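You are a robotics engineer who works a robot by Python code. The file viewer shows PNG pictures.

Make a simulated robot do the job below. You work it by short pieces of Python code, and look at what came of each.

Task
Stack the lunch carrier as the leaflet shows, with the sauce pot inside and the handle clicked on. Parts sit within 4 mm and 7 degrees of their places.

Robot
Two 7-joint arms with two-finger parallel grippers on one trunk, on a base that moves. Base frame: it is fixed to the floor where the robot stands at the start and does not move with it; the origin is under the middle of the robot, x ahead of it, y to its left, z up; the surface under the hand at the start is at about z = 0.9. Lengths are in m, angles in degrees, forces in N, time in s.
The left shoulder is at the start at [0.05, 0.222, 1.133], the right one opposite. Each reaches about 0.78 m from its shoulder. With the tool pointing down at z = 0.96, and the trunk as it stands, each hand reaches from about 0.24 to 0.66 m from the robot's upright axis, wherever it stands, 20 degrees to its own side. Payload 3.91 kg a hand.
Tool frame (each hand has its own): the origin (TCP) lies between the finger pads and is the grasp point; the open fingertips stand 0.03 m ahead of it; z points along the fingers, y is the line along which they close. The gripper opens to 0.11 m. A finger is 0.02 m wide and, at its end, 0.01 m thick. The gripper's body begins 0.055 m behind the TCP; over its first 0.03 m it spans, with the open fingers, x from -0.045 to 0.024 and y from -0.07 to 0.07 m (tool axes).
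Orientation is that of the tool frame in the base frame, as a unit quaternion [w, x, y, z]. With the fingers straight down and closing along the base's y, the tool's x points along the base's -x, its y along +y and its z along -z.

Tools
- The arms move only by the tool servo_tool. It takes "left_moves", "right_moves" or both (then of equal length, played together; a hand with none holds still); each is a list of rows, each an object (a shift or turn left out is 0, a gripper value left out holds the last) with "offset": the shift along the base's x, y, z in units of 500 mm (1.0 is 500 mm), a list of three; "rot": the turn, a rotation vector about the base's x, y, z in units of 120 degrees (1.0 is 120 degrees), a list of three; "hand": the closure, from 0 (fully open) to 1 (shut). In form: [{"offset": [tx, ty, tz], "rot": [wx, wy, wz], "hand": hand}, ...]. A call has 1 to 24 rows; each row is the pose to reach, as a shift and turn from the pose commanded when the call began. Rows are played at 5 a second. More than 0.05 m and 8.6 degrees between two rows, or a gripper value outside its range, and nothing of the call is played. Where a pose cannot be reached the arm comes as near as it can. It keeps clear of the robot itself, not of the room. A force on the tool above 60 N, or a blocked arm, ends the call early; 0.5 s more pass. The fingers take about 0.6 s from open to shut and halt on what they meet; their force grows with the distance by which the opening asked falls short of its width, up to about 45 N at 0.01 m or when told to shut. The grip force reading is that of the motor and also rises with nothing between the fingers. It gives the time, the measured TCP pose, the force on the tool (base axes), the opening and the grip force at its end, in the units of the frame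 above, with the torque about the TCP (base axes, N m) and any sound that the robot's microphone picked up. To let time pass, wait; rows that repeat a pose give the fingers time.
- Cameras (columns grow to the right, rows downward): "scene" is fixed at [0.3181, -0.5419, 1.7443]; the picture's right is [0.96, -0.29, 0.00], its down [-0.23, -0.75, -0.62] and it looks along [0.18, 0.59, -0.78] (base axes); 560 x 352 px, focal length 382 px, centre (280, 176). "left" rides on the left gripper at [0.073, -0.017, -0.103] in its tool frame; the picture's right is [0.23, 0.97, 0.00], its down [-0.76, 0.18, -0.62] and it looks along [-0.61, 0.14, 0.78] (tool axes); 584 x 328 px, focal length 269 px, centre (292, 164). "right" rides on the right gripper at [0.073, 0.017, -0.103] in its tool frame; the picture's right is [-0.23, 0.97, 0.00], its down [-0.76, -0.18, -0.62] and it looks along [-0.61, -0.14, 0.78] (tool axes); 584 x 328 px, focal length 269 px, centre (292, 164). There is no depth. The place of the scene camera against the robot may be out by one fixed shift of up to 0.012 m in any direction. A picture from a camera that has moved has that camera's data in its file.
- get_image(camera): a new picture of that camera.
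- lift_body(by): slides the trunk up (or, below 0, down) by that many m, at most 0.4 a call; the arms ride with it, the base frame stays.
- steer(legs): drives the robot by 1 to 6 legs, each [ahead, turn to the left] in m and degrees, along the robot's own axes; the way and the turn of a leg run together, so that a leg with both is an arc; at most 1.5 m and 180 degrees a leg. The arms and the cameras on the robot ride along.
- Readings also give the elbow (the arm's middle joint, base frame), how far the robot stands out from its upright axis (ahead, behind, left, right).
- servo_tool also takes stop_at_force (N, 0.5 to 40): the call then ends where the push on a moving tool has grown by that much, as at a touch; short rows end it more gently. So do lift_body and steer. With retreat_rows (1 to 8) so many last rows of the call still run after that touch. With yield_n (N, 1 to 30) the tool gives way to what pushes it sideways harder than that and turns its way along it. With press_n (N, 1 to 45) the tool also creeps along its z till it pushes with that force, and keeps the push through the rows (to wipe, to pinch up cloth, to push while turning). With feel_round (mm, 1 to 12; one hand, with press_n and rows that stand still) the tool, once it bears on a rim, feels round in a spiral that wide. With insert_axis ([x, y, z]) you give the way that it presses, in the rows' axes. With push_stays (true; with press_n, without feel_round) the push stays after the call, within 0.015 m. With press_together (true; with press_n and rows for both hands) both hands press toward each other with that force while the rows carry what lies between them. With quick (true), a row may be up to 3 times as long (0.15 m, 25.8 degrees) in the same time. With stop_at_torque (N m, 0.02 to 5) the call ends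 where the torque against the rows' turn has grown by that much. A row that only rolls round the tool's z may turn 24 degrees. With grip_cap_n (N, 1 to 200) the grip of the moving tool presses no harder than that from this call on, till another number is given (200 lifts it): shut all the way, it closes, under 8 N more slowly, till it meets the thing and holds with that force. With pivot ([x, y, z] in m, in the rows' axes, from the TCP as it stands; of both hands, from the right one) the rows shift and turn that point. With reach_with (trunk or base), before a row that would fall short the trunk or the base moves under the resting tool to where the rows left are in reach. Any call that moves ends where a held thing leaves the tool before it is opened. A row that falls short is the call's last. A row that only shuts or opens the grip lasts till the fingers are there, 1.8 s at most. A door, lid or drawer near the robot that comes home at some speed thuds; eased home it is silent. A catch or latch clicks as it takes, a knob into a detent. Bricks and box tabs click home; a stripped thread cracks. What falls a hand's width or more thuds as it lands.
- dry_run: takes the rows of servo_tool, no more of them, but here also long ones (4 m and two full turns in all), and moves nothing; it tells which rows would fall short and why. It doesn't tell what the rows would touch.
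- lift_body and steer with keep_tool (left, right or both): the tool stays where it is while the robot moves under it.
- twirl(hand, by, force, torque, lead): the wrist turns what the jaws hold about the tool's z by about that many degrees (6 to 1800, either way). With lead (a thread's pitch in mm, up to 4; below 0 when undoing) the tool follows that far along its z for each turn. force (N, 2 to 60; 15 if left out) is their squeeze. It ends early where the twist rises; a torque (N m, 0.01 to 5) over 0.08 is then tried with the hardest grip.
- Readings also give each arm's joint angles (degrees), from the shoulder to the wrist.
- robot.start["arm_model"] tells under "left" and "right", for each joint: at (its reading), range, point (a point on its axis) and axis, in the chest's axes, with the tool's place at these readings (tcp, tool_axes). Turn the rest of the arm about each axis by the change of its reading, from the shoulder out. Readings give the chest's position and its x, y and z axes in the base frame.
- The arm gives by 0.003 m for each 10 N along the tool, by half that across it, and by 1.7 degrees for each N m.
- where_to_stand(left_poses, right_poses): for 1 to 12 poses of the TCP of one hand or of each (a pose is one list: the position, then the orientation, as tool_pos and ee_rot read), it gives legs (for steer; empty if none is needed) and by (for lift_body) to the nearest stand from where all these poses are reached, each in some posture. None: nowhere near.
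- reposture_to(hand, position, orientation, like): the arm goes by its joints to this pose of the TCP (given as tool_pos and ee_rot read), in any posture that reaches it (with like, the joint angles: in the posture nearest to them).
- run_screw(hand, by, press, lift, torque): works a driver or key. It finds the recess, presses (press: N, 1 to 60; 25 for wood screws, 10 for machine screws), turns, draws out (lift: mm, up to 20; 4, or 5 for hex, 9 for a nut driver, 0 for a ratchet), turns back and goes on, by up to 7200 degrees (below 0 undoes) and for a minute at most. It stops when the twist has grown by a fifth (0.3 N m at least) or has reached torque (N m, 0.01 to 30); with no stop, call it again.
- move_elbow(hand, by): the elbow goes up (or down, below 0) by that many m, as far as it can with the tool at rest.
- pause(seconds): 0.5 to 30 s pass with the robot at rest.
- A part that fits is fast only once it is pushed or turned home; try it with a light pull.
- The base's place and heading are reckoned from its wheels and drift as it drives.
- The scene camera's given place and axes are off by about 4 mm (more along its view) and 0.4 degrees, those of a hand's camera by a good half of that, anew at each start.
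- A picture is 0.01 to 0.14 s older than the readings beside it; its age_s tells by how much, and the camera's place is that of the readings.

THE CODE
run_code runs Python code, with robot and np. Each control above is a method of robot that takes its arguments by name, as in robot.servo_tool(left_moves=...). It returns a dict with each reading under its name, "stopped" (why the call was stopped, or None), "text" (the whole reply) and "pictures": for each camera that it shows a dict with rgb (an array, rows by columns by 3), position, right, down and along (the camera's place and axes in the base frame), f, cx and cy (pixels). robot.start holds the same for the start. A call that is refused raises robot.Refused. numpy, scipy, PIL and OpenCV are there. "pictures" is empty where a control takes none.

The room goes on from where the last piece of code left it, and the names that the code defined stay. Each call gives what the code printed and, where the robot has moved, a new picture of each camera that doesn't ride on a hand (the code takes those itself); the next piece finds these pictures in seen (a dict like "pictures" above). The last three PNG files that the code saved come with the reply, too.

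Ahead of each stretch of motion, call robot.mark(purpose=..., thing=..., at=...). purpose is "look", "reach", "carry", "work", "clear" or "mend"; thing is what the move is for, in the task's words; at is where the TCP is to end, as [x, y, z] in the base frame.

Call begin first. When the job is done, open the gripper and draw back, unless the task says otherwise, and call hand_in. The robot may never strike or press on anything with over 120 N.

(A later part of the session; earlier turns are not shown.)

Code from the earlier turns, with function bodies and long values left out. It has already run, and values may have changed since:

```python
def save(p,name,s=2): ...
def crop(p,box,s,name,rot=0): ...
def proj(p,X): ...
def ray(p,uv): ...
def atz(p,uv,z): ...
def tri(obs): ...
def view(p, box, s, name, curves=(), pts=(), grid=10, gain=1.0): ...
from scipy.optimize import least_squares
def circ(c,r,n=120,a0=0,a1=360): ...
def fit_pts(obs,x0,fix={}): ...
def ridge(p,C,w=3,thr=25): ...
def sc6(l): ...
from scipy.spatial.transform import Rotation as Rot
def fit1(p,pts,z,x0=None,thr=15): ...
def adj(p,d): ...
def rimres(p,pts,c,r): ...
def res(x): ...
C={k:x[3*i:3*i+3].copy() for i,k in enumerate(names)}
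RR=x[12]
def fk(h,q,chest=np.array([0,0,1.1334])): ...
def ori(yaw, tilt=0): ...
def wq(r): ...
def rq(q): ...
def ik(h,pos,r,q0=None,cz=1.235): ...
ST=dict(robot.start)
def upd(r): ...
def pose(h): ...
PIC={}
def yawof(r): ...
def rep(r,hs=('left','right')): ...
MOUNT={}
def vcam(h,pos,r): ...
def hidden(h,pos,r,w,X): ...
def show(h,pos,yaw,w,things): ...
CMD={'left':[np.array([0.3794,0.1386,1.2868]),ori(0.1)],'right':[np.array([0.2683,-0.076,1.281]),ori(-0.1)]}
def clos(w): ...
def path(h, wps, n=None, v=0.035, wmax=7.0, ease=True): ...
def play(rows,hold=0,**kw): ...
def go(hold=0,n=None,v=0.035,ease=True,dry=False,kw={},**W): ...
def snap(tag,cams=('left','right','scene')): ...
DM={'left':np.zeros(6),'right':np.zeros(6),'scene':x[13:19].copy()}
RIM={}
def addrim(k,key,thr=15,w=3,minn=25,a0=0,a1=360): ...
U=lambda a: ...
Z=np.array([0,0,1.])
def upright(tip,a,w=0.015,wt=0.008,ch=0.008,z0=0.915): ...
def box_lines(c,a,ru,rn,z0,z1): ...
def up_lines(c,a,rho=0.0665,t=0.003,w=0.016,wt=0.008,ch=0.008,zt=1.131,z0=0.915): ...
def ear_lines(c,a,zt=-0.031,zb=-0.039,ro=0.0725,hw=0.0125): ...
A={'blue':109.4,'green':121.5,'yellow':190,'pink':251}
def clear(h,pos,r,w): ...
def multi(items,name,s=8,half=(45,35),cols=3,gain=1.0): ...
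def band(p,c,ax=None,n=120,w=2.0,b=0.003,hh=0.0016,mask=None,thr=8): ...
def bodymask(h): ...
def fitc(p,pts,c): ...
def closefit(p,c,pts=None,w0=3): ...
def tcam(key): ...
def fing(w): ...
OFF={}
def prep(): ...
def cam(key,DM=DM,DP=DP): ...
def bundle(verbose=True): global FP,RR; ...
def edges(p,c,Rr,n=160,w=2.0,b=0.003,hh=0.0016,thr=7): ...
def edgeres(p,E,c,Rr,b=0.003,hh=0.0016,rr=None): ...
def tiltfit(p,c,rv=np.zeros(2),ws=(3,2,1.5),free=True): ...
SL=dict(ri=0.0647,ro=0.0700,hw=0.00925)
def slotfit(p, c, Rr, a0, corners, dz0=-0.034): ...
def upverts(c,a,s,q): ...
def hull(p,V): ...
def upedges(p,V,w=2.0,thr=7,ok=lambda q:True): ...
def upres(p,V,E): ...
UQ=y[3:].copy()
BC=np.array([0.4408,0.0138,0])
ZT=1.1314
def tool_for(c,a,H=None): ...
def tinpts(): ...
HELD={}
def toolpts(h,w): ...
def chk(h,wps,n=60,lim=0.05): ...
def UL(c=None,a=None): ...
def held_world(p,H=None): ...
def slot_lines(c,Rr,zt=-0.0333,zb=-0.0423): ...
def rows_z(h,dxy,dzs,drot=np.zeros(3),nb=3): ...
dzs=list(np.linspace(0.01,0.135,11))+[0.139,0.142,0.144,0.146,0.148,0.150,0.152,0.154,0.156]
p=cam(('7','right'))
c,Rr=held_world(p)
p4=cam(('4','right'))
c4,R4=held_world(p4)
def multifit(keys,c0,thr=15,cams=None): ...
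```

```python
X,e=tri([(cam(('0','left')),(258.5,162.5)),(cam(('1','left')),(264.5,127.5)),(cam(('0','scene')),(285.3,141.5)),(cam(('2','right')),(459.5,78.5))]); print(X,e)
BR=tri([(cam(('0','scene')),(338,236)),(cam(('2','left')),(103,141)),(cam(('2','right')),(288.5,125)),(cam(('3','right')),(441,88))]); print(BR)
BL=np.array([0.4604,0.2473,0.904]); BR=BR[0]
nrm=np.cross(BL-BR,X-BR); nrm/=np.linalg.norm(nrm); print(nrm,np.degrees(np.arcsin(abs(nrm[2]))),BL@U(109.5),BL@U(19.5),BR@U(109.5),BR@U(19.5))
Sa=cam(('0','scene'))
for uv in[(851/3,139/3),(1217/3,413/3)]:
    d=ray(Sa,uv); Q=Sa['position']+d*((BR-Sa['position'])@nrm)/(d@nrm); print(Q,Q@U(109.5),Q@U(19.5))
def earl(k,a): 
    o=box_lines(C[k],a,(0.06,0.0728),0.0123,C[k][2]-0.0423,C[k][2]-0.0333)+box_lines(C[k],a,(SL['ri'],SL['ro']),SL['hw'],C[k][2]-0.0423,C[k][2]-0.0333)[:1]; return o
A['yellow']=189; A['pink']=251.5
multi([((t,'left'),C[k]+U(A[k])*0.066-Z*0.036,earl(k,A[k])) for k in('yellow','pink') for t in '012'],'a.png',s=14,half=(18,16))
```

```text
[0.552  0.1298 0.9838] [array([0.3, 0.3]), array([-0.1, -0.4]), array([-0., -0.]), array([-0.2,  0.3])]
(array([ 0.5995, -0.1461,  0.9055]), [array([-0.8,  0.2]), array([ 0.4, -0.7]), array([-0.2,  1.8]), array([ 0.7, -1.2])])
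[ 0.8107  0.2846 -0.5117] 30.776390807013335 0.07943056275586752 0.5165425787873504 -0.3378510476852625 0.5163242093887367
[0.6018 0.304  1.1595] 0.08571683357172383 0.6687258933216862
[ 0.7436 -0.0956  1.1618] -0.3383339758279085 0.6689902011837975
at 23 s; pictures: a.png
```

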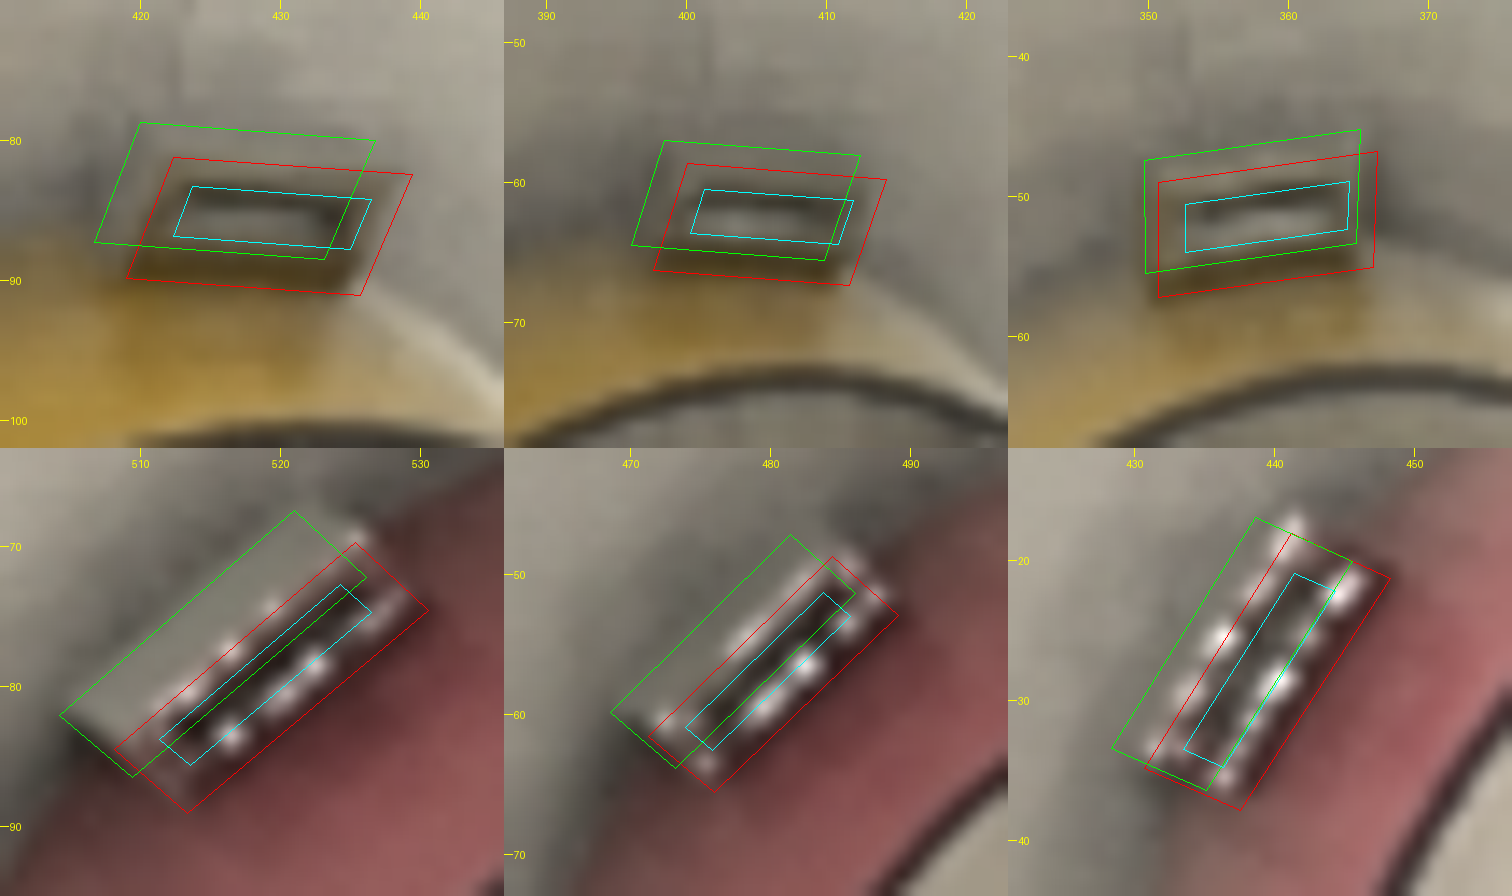

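```python
A['yellow']=190; A['pink']=251
def clear(h,pos,r,w):
    o={}
    for k,pts in toolpts(h,w).items():
        W=pos+r.apply(pts); d=W-BC; u=d@U(A['blue']); n=d@U(A['blue']-90)
        du=np.maximum(abs(abs(u)-0.0673)-0.0016,0); dn=np.maximum(abs(n)-0.008,0); dz=np.maximum(W[:,2]-ZT,0)
        o[k+'-up']=np.sqrt(du**2+dn**2+dz**2).min()
        u=W@U(109.5); n=W@U(19.5); zz=W[:,2]-0.904
        sl=np.radians(30.8); along=(n-0.516)*np.sin(sl)+zz*np.cos(sl); nor=-(n-0.516)*np.cos(sl)+zz*np.sin(sl)
        o[k+'-leaf']=np.sqrt(np.maximum(np.maximum(u-0.081,-0.339-u),0)**2+np.maximum(nor,0)**2+np.maximum(along-0.30,0)**2).min()
        o[k+'-wall']=(0.71-n).min()
    return o
HELD.clear()
for phi in(265,270,275,280):
    G=C['yellow']+U(phi)*0.059; G[2]=0.946
    print(phi,{k:round(v,3) for k,v in clear('left',G,ori(phi-270),0.026).items() if v<0.05})
```

```text
265 {'body-leaf': np.float64(0.002), 'fing-leaf': np.float64(0.006)}
270 {'body-leaf': np.float64(0.0), 'fing-leaf': np.float64(0.005)}
275 {'body-leaf': np.float64(0.0), 'fing-leaf': np.float64(0.003)}
280 {'body-leaf': np.float64(0.0), 'fing-leaf': np.float64(0.003)}
at 23 s; pictures: none, as the robot has not moved
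```

```python
p0,r0=CMD['right']
robot.mark(purpose='clear',thing='green tin',at=[0.50,-0.22,1.13])
go(right=[(p0,r0,clos(0.03))],n=2)
wr=[(p0+Z*0.05,r0,None),((0.503,0.01,1.115),r0,None),((0.505,-0.07,1.14),ori(-75),clos(0.04)),((0.50,-0.21,1.13),ori(-72),clos(0.052))]
wl=[((0.42,0.38,1.10),ori(6),None)]
chk('right',wr); chk('left',wl); t=go(right=wr,left=wl,dry=True)
if 'every row' in t:
    go(right=wr,left=wl)
    snap('8'); save(PIC['8','right'],'r.png'); save(PIC['8','left'],'l.png')
```

```text
t 23.7 stopped: None
right [0.4999 0.0258 0.9989] [-77.25  -0.27  -0.21] F [-0.1, -1.1, 0.9] T [0.0, 0.02, 0.01] w 0.0296 g 0.2 q [96.2, 1.0, -110.1, 65.2, -75.9, 74.7, -41.4] el [0.3477, -0.207, 1.2598]
  | right joints allow a turn about the tool's z of: [230.0, -130.0]
  | chest position: [0.0004, 0.0003, 1.2337]
  cmd-meas right [0.3 1.  0.2] [ 0.  0. -0.]
{'body-up': (0.016, 15), 'body-leaf': (0.047, 0), 'fing-up': (0.001, 31), 'fing-leaf': (0.042, 0)}
{}
12 every row is in reach
t 26.8 stopped: None
right [ 0.4978 -0.2107  1.1309] [-72.18  -0.39   0.14] F [0.2, -0.3, -0.2] T [-0.01, 0.01, -0.03] w 0.0545 g 0.0 q [111.2, 39.8, -105.8, 86.1, -73.9, 88.9, -63.8] el [0.2775, -0.3976, 1.3176]
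left [0.4207 0.3794 1.0984] [ 5.73  0.44 -0.37] F [0.3, 0.1, -0.1] T [-0.01, 0.03, 0.01] w 0.0349 g 0.0 q [109.3, 71.3, -103.7, 99.9, -82.7, 93.8, -146.1] el [0.1609, 0.4992, 1.2672]
  | left joints allow a turn about the tool's z of: [20.0, -320.0]
  | right joints allow a turn about the tool's z of: [250.0, -110.0]
  | chest position: [-0.0008, -0.0001, 1.234]
  cmd-meas right [ 2.2  0.7 -0.9] [-0.14  0.39  0.18]
  cmd-meas left [-0.7  0.6  1.6] [ 0.37 -0.44  0.27]
at 27 s; pictures: scene, r.png, l.png
```

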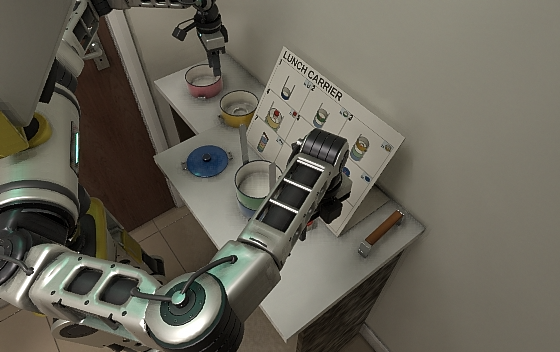

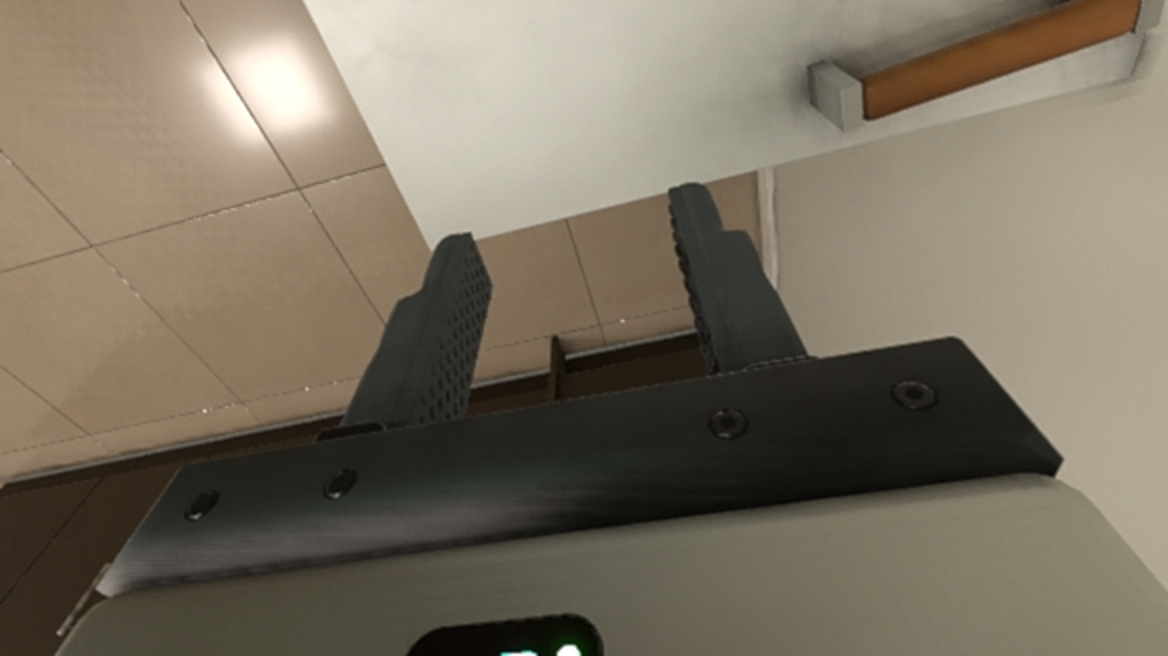

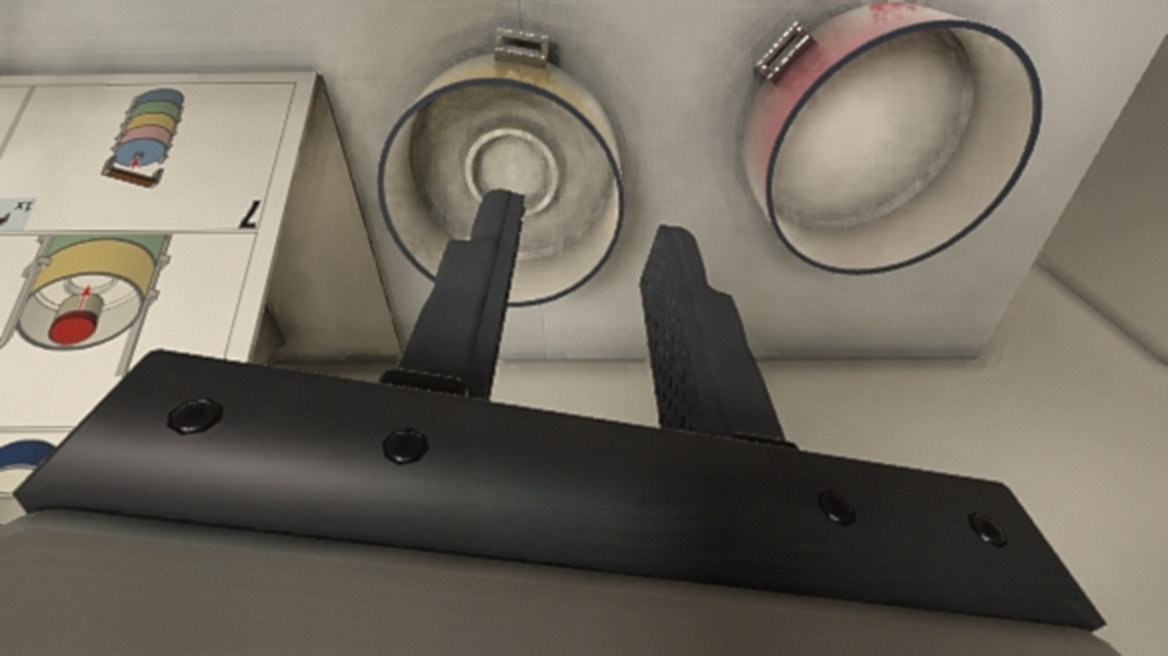

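```python
cg=np.array([0.4428,0.0140,1.005])
multi([((t,'scene'),cg+Z*0.03,UL()+[circ(cg,RR),circ(C['blue'],RR)]) for t in '78'],'a.png',s=8,half=(45,60))
multifit([('8','scene')],cg)
p=cam(('8','scene')); b=np.array(ridge(p,circ(cg,RR,160,40,230),w=2,thr=15)); print(len(b),least_squares(lambda y:rimres(p,b,np.r_[y,1.005],RR),cg[:2],loss='soft_l1',f_scale=0.15,x_scale=0.01).x)
p=cam(('3','scene')); b=np.array(ridge(p,circ(C['blue'],RR,160,40,230),w=2,thr=15)); print(len(b),least_squares(lambda y:rimres(p,b,np.r_[y,C['blue'][2]],RR),cg[:2],loss='soft_l1',f_scale=0.15,x_scale=0.01).x)
multi([((t,'scene'),BC+U(110.85)*0.067+Z*1.11,[]) for t in '3678'],'b.png',s=16,half=(12,18),cols=4,gain=1.5)
```

```text
[0.4463 0.0105 1.0054] [128] 0.16
144 [0.4464 0.011 ]
155 [0.4407 0.0145]
at 27 s; pictures: a.png, b.png
```

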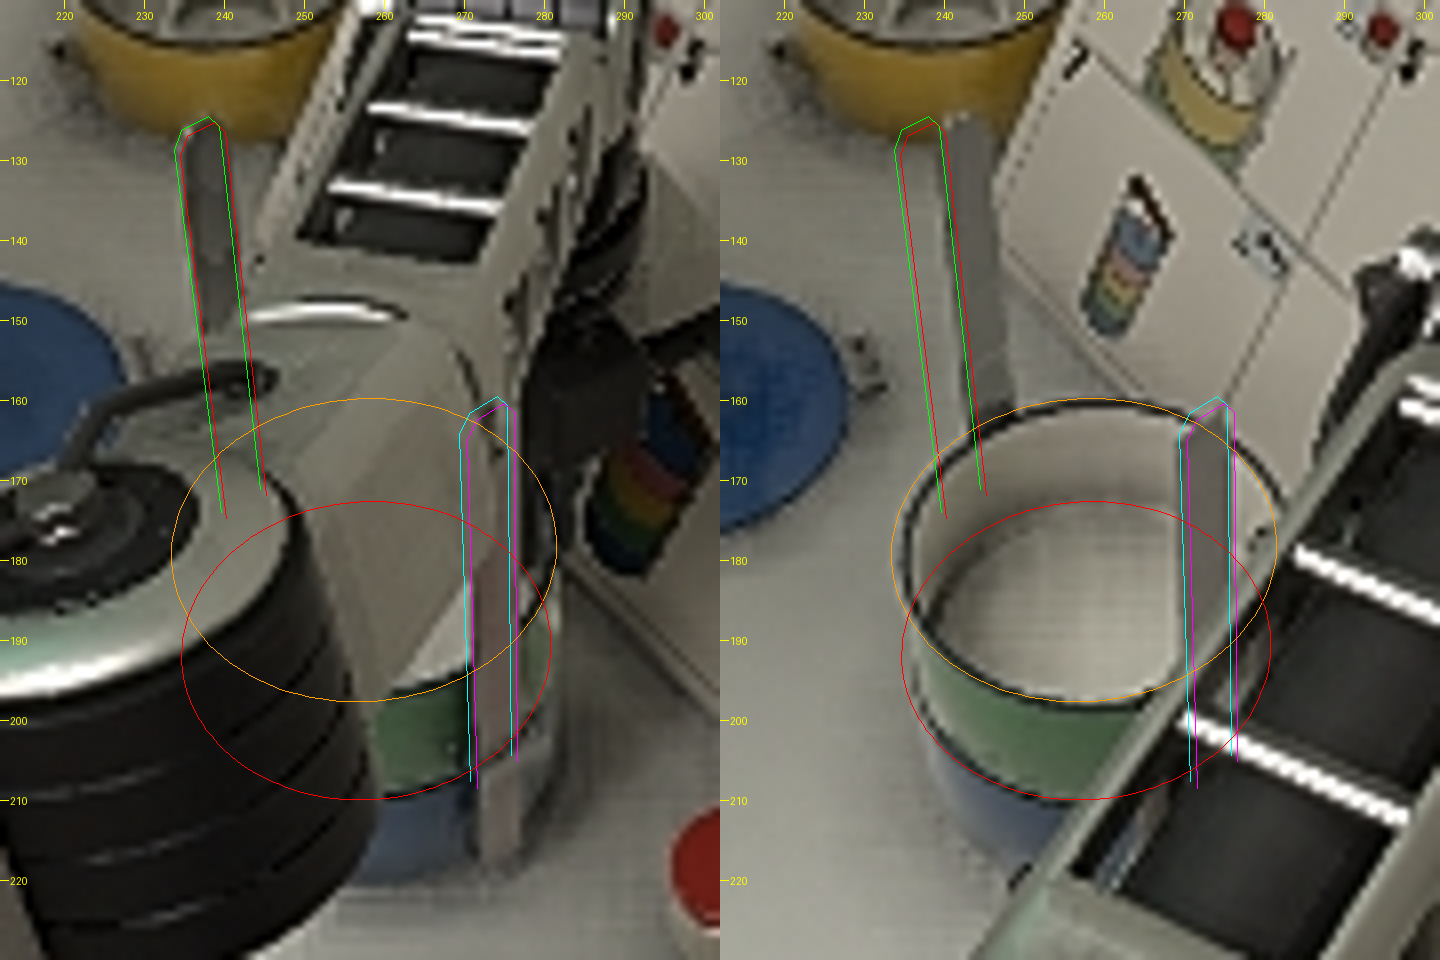

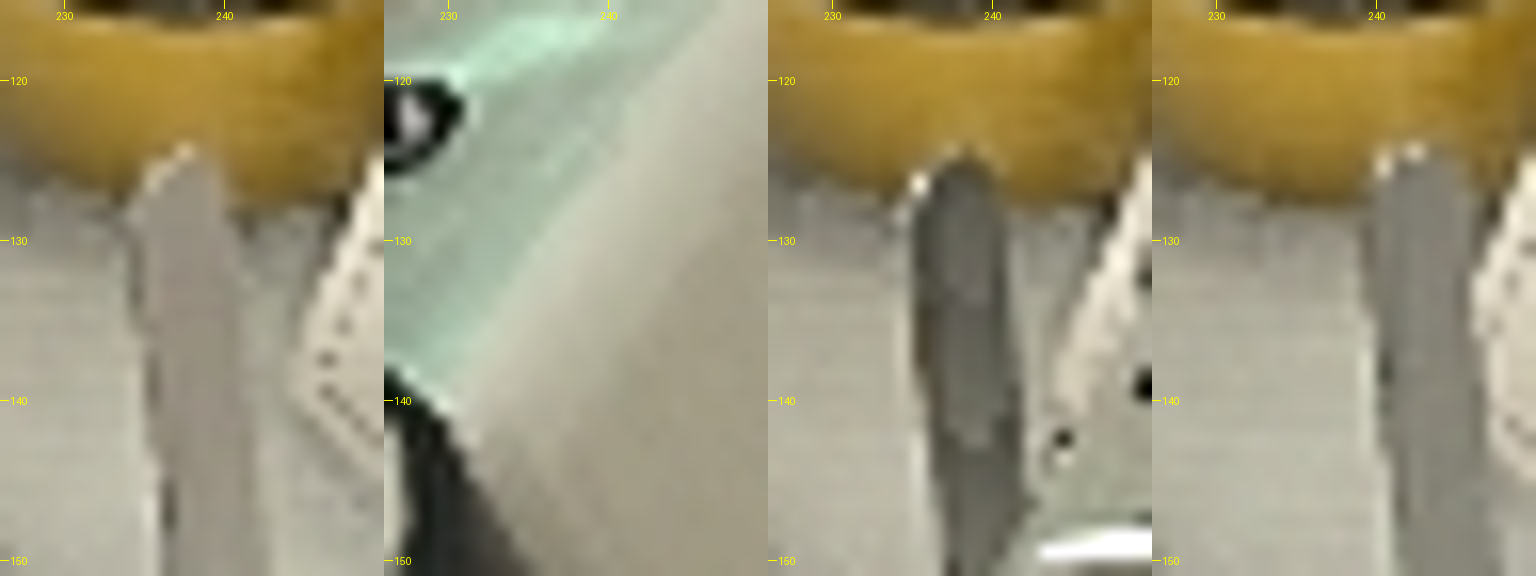

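```python
Sa=cam(('8','scene')); S3=cam(('3','scene'))
def scene_up(key,y0):
    p=cam(key); y=np.array(y0,float); mkV=lambda y,s:upverts(np.r_[y[:2],0],y[2],s,UQ)
    for w in(2,1.5,1.5):
        EE=[upedges(p,mkV(y,s),w=w,thr=5,ok=(lambda q:q[1]<158) if s>0 else (lambda q:q[1]<186)) for s in(1,-1)]
        y=least_squares(lambda y:np.r_[np.concatenate([upres(p,mkV(y,s),E) for s,E in zip((1,-1),EE)]),(y[:2]-y0[:2])/0.002],y,loss='soft_l1',f_scale=0.3,x_scale=[.001,.001,1]).x
    print(y,[len(E) for E in EE]); return y
y3=scene_up(('3','scene'),[0.4408,0.0138,110.85]); y8=scene_up(('8','scene'),[0.4455,0.011,106])
BC=np.r_[y8[:2],0]; A['blue']=y8[2]
for k in('yellow','pink'):
    p=cam(('8','left')); c,b=closefit(p,C[k],w0=3); print(k,c-C[k]); RIM[k,('8','left')]=b
bundle()
view(cam(('8','left')),(230,0,430,60),8,'a.png',earl('yellow',190)+earl('pink',251))
view(Sa,(220,115,300,225),10,'b.png',UL())
for phi in(245,250,255,260):
    G=C['yellow']+U(phi)*0.059; G[2]=0.946
    print(phi,{k:round(float(v),3) for k,v in clear('left',G,ori(phi-270),0.026).items() if v<0.05},go(left=[(G+Z*0.06,ori(phi-270),None),(G,ori(phi-270),None)],dry=True))
```

```text
[  0.4408   0.014  111.1776] [15, 9]
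[  0.4457   0.0124 104.3841] [16, 11]
n 103 103 rms 0.11 wid -0.45
yellow [-0.0004 -0.0011 -0.0003]
n 117 117 rms 0.1 wid -0.51
pink [ 0.     -0.0004 -0.0006]
R 0.0589 rms 0.37 [0.0097 0.0009 0.03  ]
left [-1.  -0.2  2.7 -2.2 -3.3 -0.4] [0.3 0.2 0.7 0.9 1.1 1.2]
right [ 0.9  2.5 -3.1 -2.8 -1.1  0.5] [0.3 0.2 0.7 1.  1.1 1.2]
scene [  2.7 -10.5  -1.4  -2.6  -1.1  -6.2] [2.1 1.  2.2 1.5 2.6 1.2]
armL [-0.9 -0.1 -0.4  0.   0.   0. ] [0.6 0.5 0.5 1.  1.  1. ]
blue [0.4411 0.0139 0.9533] [0.4 0.4 0.9]
green [ 0.4617 -0.2025  0.9533] [0.4 0.4 0.9]
pink [0.3947 0.5256 0.9533] [0.8 0.8 1. ]
yellow [0.4764 0.3557 0.9534] [0.7 0.6 0.9]
   ('0', 'left') [-0.4  0.2 -0.1 -0.1 -0.9 -0.6]
   ('0', 'right') [ 0.8  0.1  0.4 -1.4  0.1  0. ]
   ('1', 'left') [ 0.1 -0.6 -0.4  0.5  0.3 -0.7]
   ('1', 'right') [ 0.1 -0.3  0.2  0.7  0.4  0.1]
   ('2', 'left') [-0.  -0.1  0.3  0.5  0.7 -0.7]
   ('2', 'right') [-0.4 -0.3 -0.1  0.7 -0.6 -0.1]
   ('3', 'right') [-0.3  0.6 -0.4  0.  -0.2 -0.3]
   ('8', 'left') [ 0.1  0.5  0.1  0.2 -0.8  1.9]
8 every row is in reach
245 {'body-leaf': 0.024, 'fing-leaf': 0.029} every row is in reach
7 every row is in reach
250 {'body-leaf': 0.019, 'fing-leaf': 0.024} every row is in reach
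7 every row is in reach
255 {'body-leaf': 0.013, 'fing-leaf': 0.017} every row is in reach
7 every row is in reach
260 {'body-leaf': 0.007, 'fing-leaf': 0.011} every row is in reach
at 27 s; pictures: scene, a.png, b.png
```

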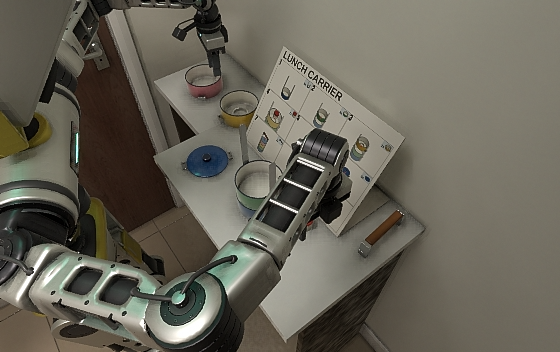

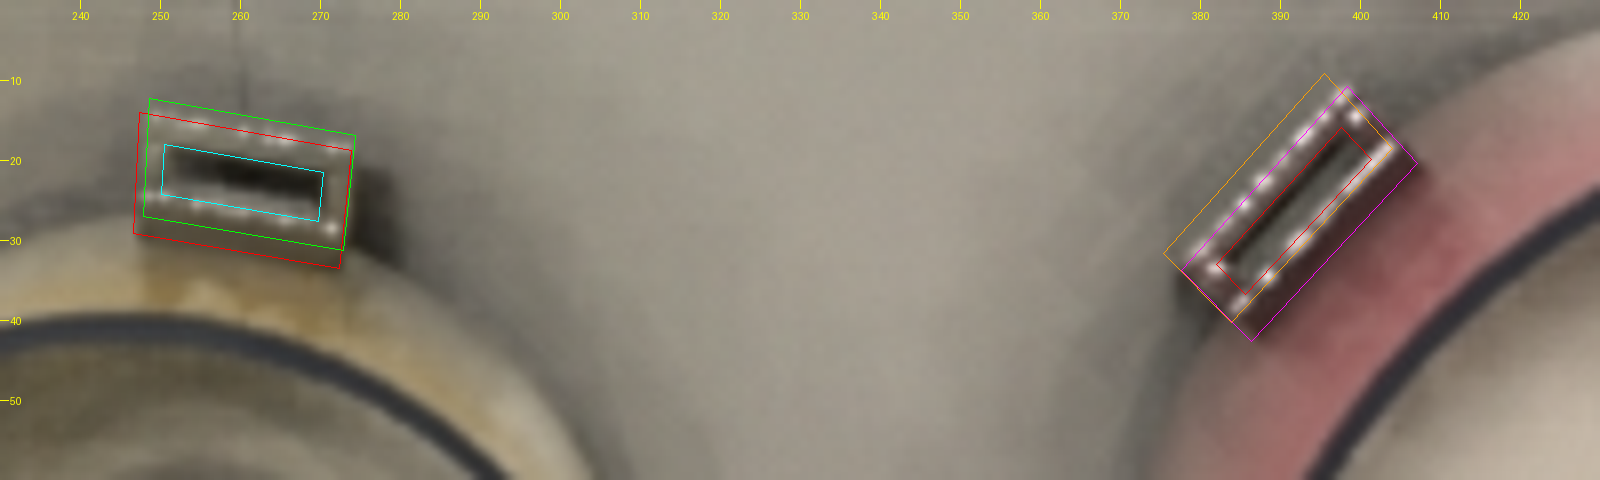

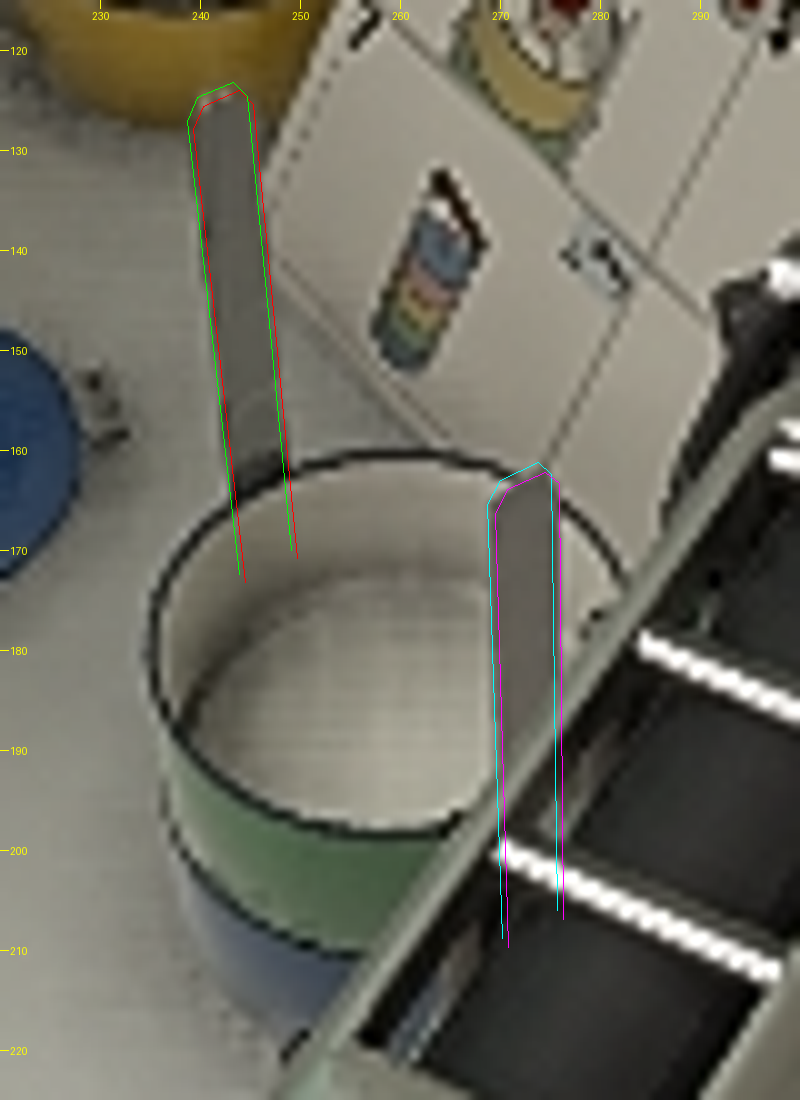

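```python
BC=np.array([0.4460,0.0114,0]); A['blue']=104.2
def chk(h,wps,n=80,lim=0.05):
    rows=path(h,wps,n=n); p0,r0=CMD[h]; m={}
    for i,q in enumerate(rows):
        cl=clear(h,p0+np.array(q['offset'])*0.5,Rot.from_rotvec(np.radians(np.array(q['rot'])*120))*r0,0.11*(1-q['hand']))
        for k,v in cl.items():
            if v<m.get(k,(9,))[0]: m[k]=(round(float(v),3),i)
    print(h,{k:v for k,v in m.items() if v[0]<lim}); return m
def sgo(mark,minc=0.012,skip=(),hold=0,v=0.035,kw={},n=None,**W):
    ok=True
    for h,w in W.items():
        m=chk(h,w); ok&=all(x[0]>=minc for k,x in m.items() if k not in skip)
    ok&='every row' in go(dry=True,v=v,n=n,**W)
    if not ok: print('NOT RUN'); return False
    robot.mark(purpose=mark[0],thing=mark[1],at=[float(q) for q in list(W.values())[0][-1][0]])
    go(hold=hold,v=v,kw=kw,n=n,**W); return True
phi=252; G=C['yellow']+U(phi)*0.059; G[2]=0.9465
if sgo(('reach','yellow tin'),left=[(G+[-0.004,0.003,0.07],ori(phi-270),clos(0.026)),(G+Z*0.035,ori(phi-270),None),(G,ori(phi-270),None)],v=0.025):
    snap('9',['left']); save(PIC['9','left'],'l.png')
    p=cam(('9','left')); c,Rr=tiltfit(p,C['yellow'],free=False,ws=(3,2,1.5)); print(c-C['yellow'],p['TRa'].inv().apply(c-p['TPa']))
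```

```text
left {'body-leaf': (0.017, 79), 'fing-leaf': (0.022, 79)}
9 every row is in reach
t 28.9 stopped: None
left [0.4592 0.2981 0.9439] [-17.83   0.15  -0.21] F [0.0, -0.4, 0.3] T [-0.01, 0.0, 0.01] w 0.0263 g 0.0 q [91.4, 54.8, -110.9, 94.1, -90.4, 70.3, -158.6] el [0.2359, 0.4548, 1.2311]
  | left joints allow a turn about the tool's z of: [10.0, -330.0]
  | chest position: [-0.0003, -0.0002, 1.2347]
  cmd-meas left [-1.   1.5  2.6] [ 0.21 -0.15 -0.17]
n 148 mad 0.12 c [0.4761 0.3545 0.9527] tilt [-0. -0.] b,h [0.0027 0.0019]
[-0.0003 -0.0012 -0.0007] [ 0.0007  0.0585 -0.0097]
at 29 s; pictures: scene, l.png
```

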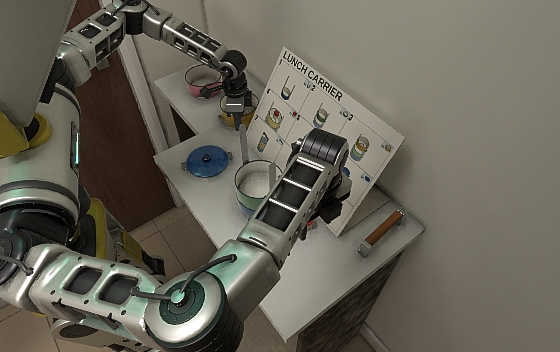

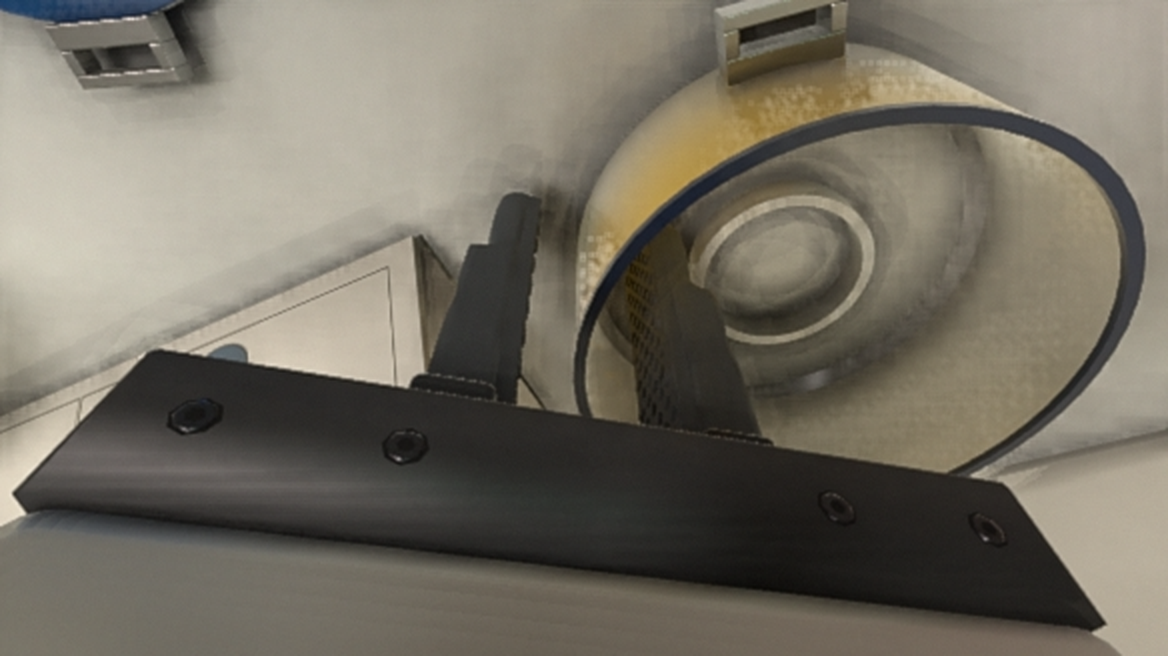

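```python
p0,r0=CMD['left']
go(left=[(p0,r0,1.0)],n=3,hold=1)
snap('10',['left'])
p=cam(('10','left')); c,Rr=tiltfit(p,c,ws=(3,2,1.5)); print(c-C['yellow'],p['TRa'].inv().apply(c-p['TPa']))
view(p,(345,0,435,55),16,'a.png',gain=1.4)
view(p,(280,0,584,245),5,'b.png',[c+Rr.apply(circ([0,0,0.0008],r)) for r in(RR-0.0015,RR+0.0015)]+[c+Rr.apply(circ([0,0,-0.040],r)) for r in(0.0215,0.024)])
```

```text
t 30.5 stopped: None
left [0.4586 0.2985 0.9461] [-17.72   0.02  -0.11] F [0.2, 0.1, 0.6] T [0.03, -0.08, 0.06] w 0.0024 g 45.4 q [91.5, 54.9, -110.9, 94.2, -90.5, 70.4, -158.4] el [0.2354, 0.4535, 1.2333]
  | left joints allow a turn about the tool's z of: [10.0, -330.0]
  | chest position: [-0.0004, -0.0002, 1.2347]
  cmd-meas left [-0.4  1.1  0.4] [ 0.11 -0.02 -0.28]
n 148 mad 0.11 c [0.4753 0.3538 0.9538] tilt [-0.08 -0.13] b,h [0.0027 0.0019]
[-0.0011 -0.0019  0.0004] [ 0.0001  0.0582 -0.0085]
at 31 s; pictures: scene, a.png, b.png
```

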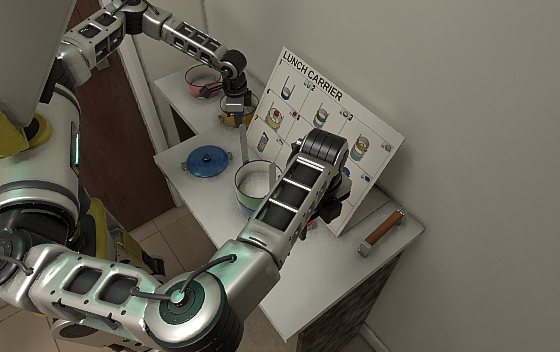

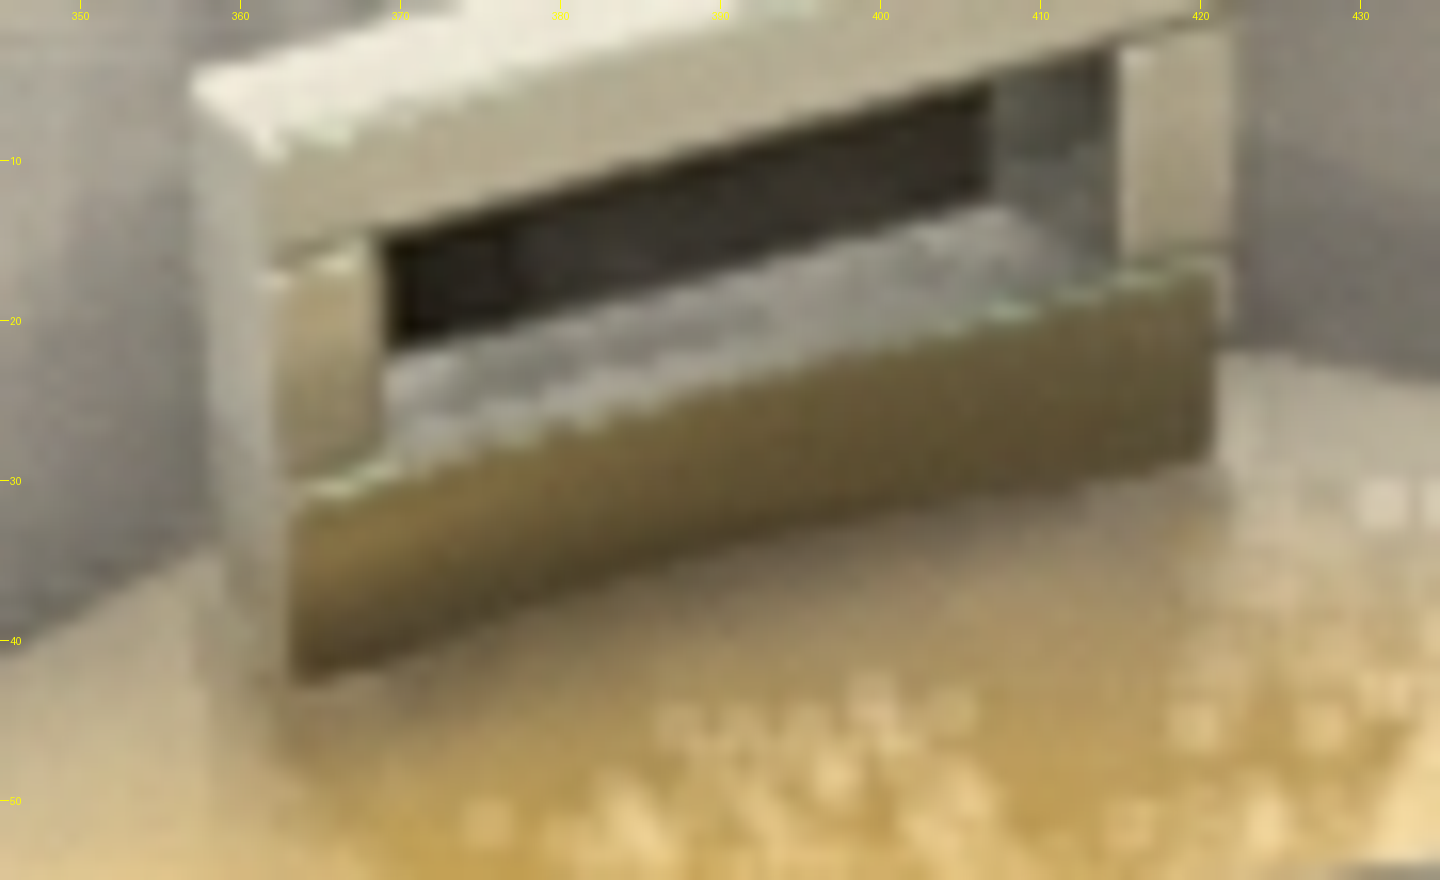

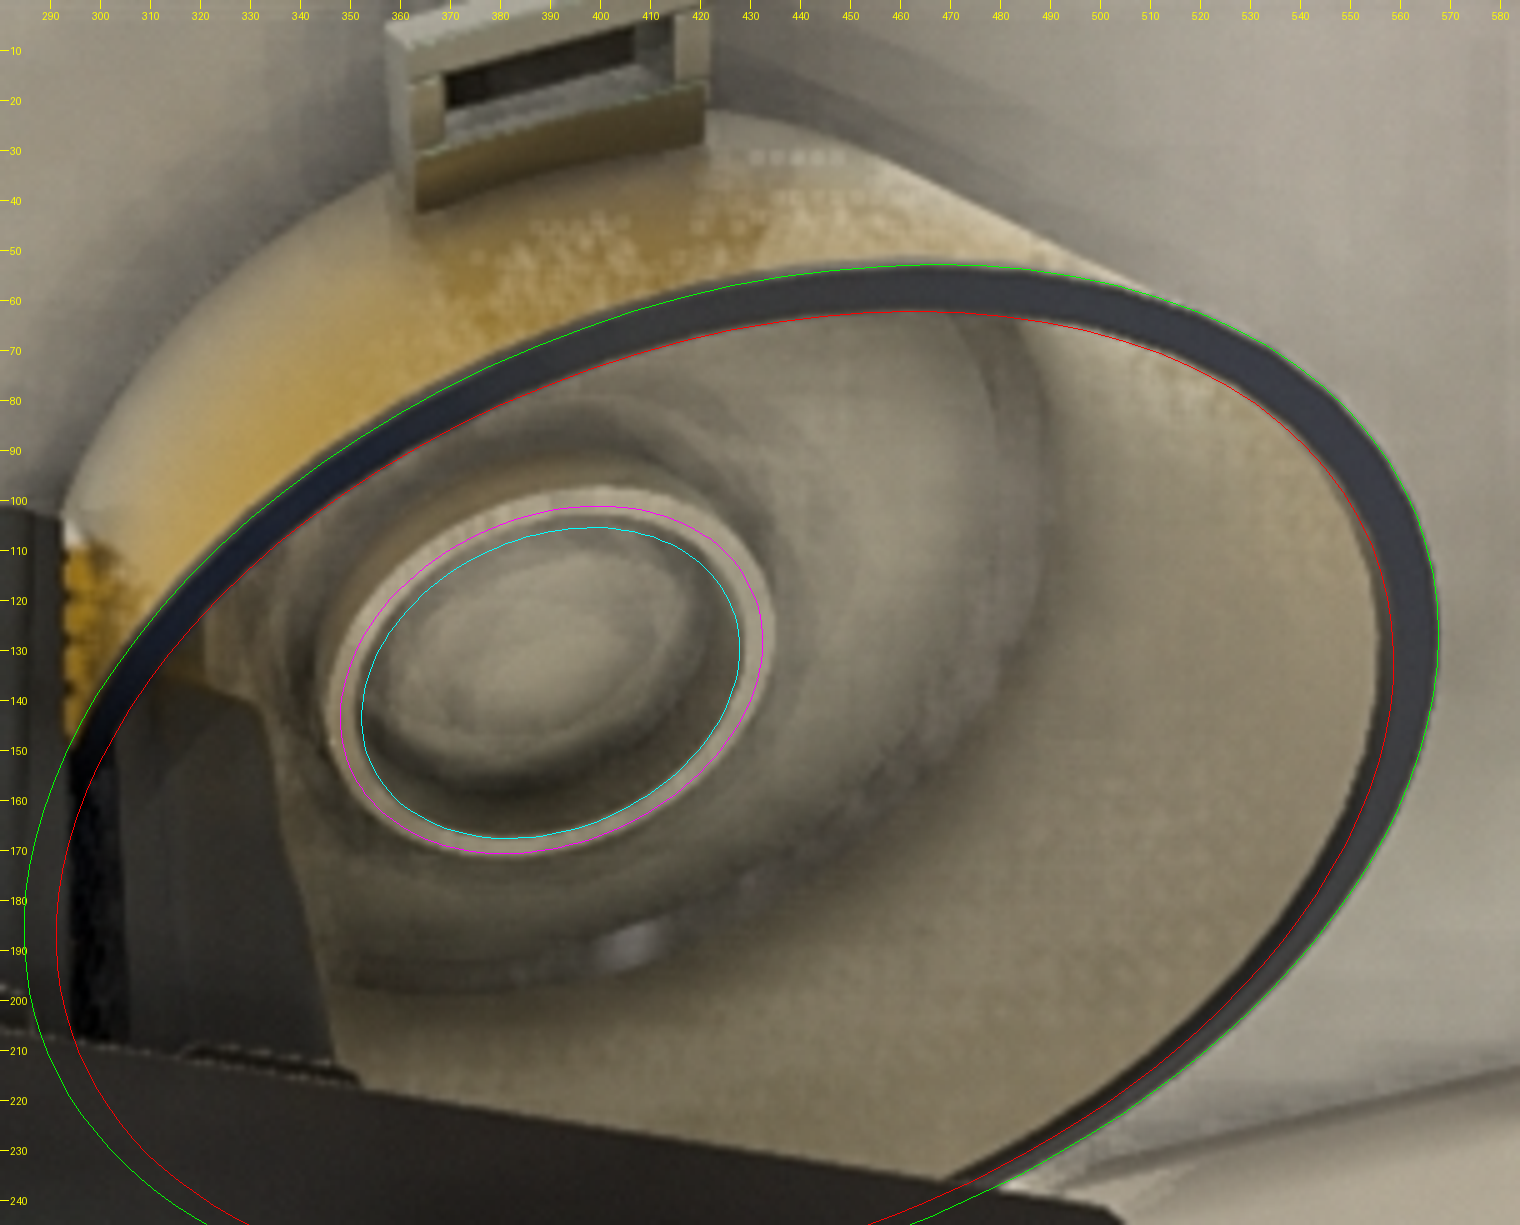

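```python
sx=slotfit(p,c,Rr,190,[(369,15),(415,3),(415,17),(369,29)],dz0=-0.0333)
HOLD={'c':p['TRa'].inv().apply(c-p['TPa']),'R':p['TRa'].inv()*Rr*Rot.from_euler('z',sx[0],degrees=True)}
HELD['left']=HOLD['c']+HOLD['R'].apply(tinpts())
Pt,Rt=tool_for(BC+Z*1.183,A['blue']+180); Pt=Pt-DM['armL'][:3]; print(Pt,yawof(Rt))
p0,r0=CMD['left']
wl=[(p0+[-0.002,0,0.08],r0,None),((0.452,0.272,1.14),ori(3),None),((0.472,0.18,1.2),ori(40),None),(Pt+[-0.004,0.035,0.027],ori(yawof(Rt)[0]-4),None),(Pt+Z*0.014,Rt,None),(Pt,Rt,None)]
wr=[((0.50,-0.26,1.13),ori(-72),None)]
chk('left',wl[:-1])
if sgo(('carry','yellow tin'),minc=0.006,left=wl,right=wr,v=0.033,hold=1):
    snap('11'); save(PIC['11','left'],'l.png')
    p=cam(('11','left')); c,Rr=held_world(p); print(c,Rr.as_euler('zyx',degrees=True))
    view(p,(310,0,440,70),12,'a.png',UL()[2:]+slot_lines(c,Rr)[:2])
```

```text
slot [189.036   -0.0329  -0.0002] [-0.4  0.1  0.2 -0.1 -0.3  0.2  0.4 -0.3  0.2 -0.2]
[ 0.5037 -0.0011  1.1749] [77.47  0.06 -0.2 ]
left {'body-leaf': (0.019, 0), 'fing-leaf': (0.027, 0), 'held-up': (0.016, 79), 'held-leaf': (0.034, 0)}
left {'body-leaf': (0.019, 0), 'fing-up': (0.048, 79), 'fing-leaf': (0.027, 0), 'held-up': (0.009, 79), 'held-leaf': (0.034, 0)}
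right {}
21 every row is in reach
t 35.4 stopped: None
left [ 0.5035 -0.0025  1.1734] [77.41 -0.27 -0.52] F [0.6, 0.3, -1.1] T [-0.04, -0.06, -0.01] w 0.0024 g 44.9 q [113.8, 4.7, -103.9, 62.9, -63.6, 90.3, -47.0] el [0.325, 0.2274, 1.3501]
right [ 0.4991 -0.2606  1.1301] [-72.18  -0.39   0.14] F [-0.3, 1.0, -1.1] T [-0.01, 0.0, -0.03] w 0.0517 g 0.1 q [111.8, 45.6, -106.6, 85.5, -75.0, 90.2, -70.0] el [0.2578, -0.4232, 1.3117]
  | left joints allow a turn about the tool's z of: [120.0, -240.0]
  | right joints allow a turn about the tool's z of: [250.0, -100.0]
  | chest position: [-0.0002, -0.0004, 1.2344]
  cmd-meas left [0.2 1.4 1.5] [0.31 0.33 0.06]
  cmd-meas right [ 0.9  0.6 -0.1] [-0.14  0.39  0.18]
[0.4459 0.0107 1.1814] [-75.8683  -0.3069  -0.3641]
at 35 s; pictures: scene, l.png, a.png
```

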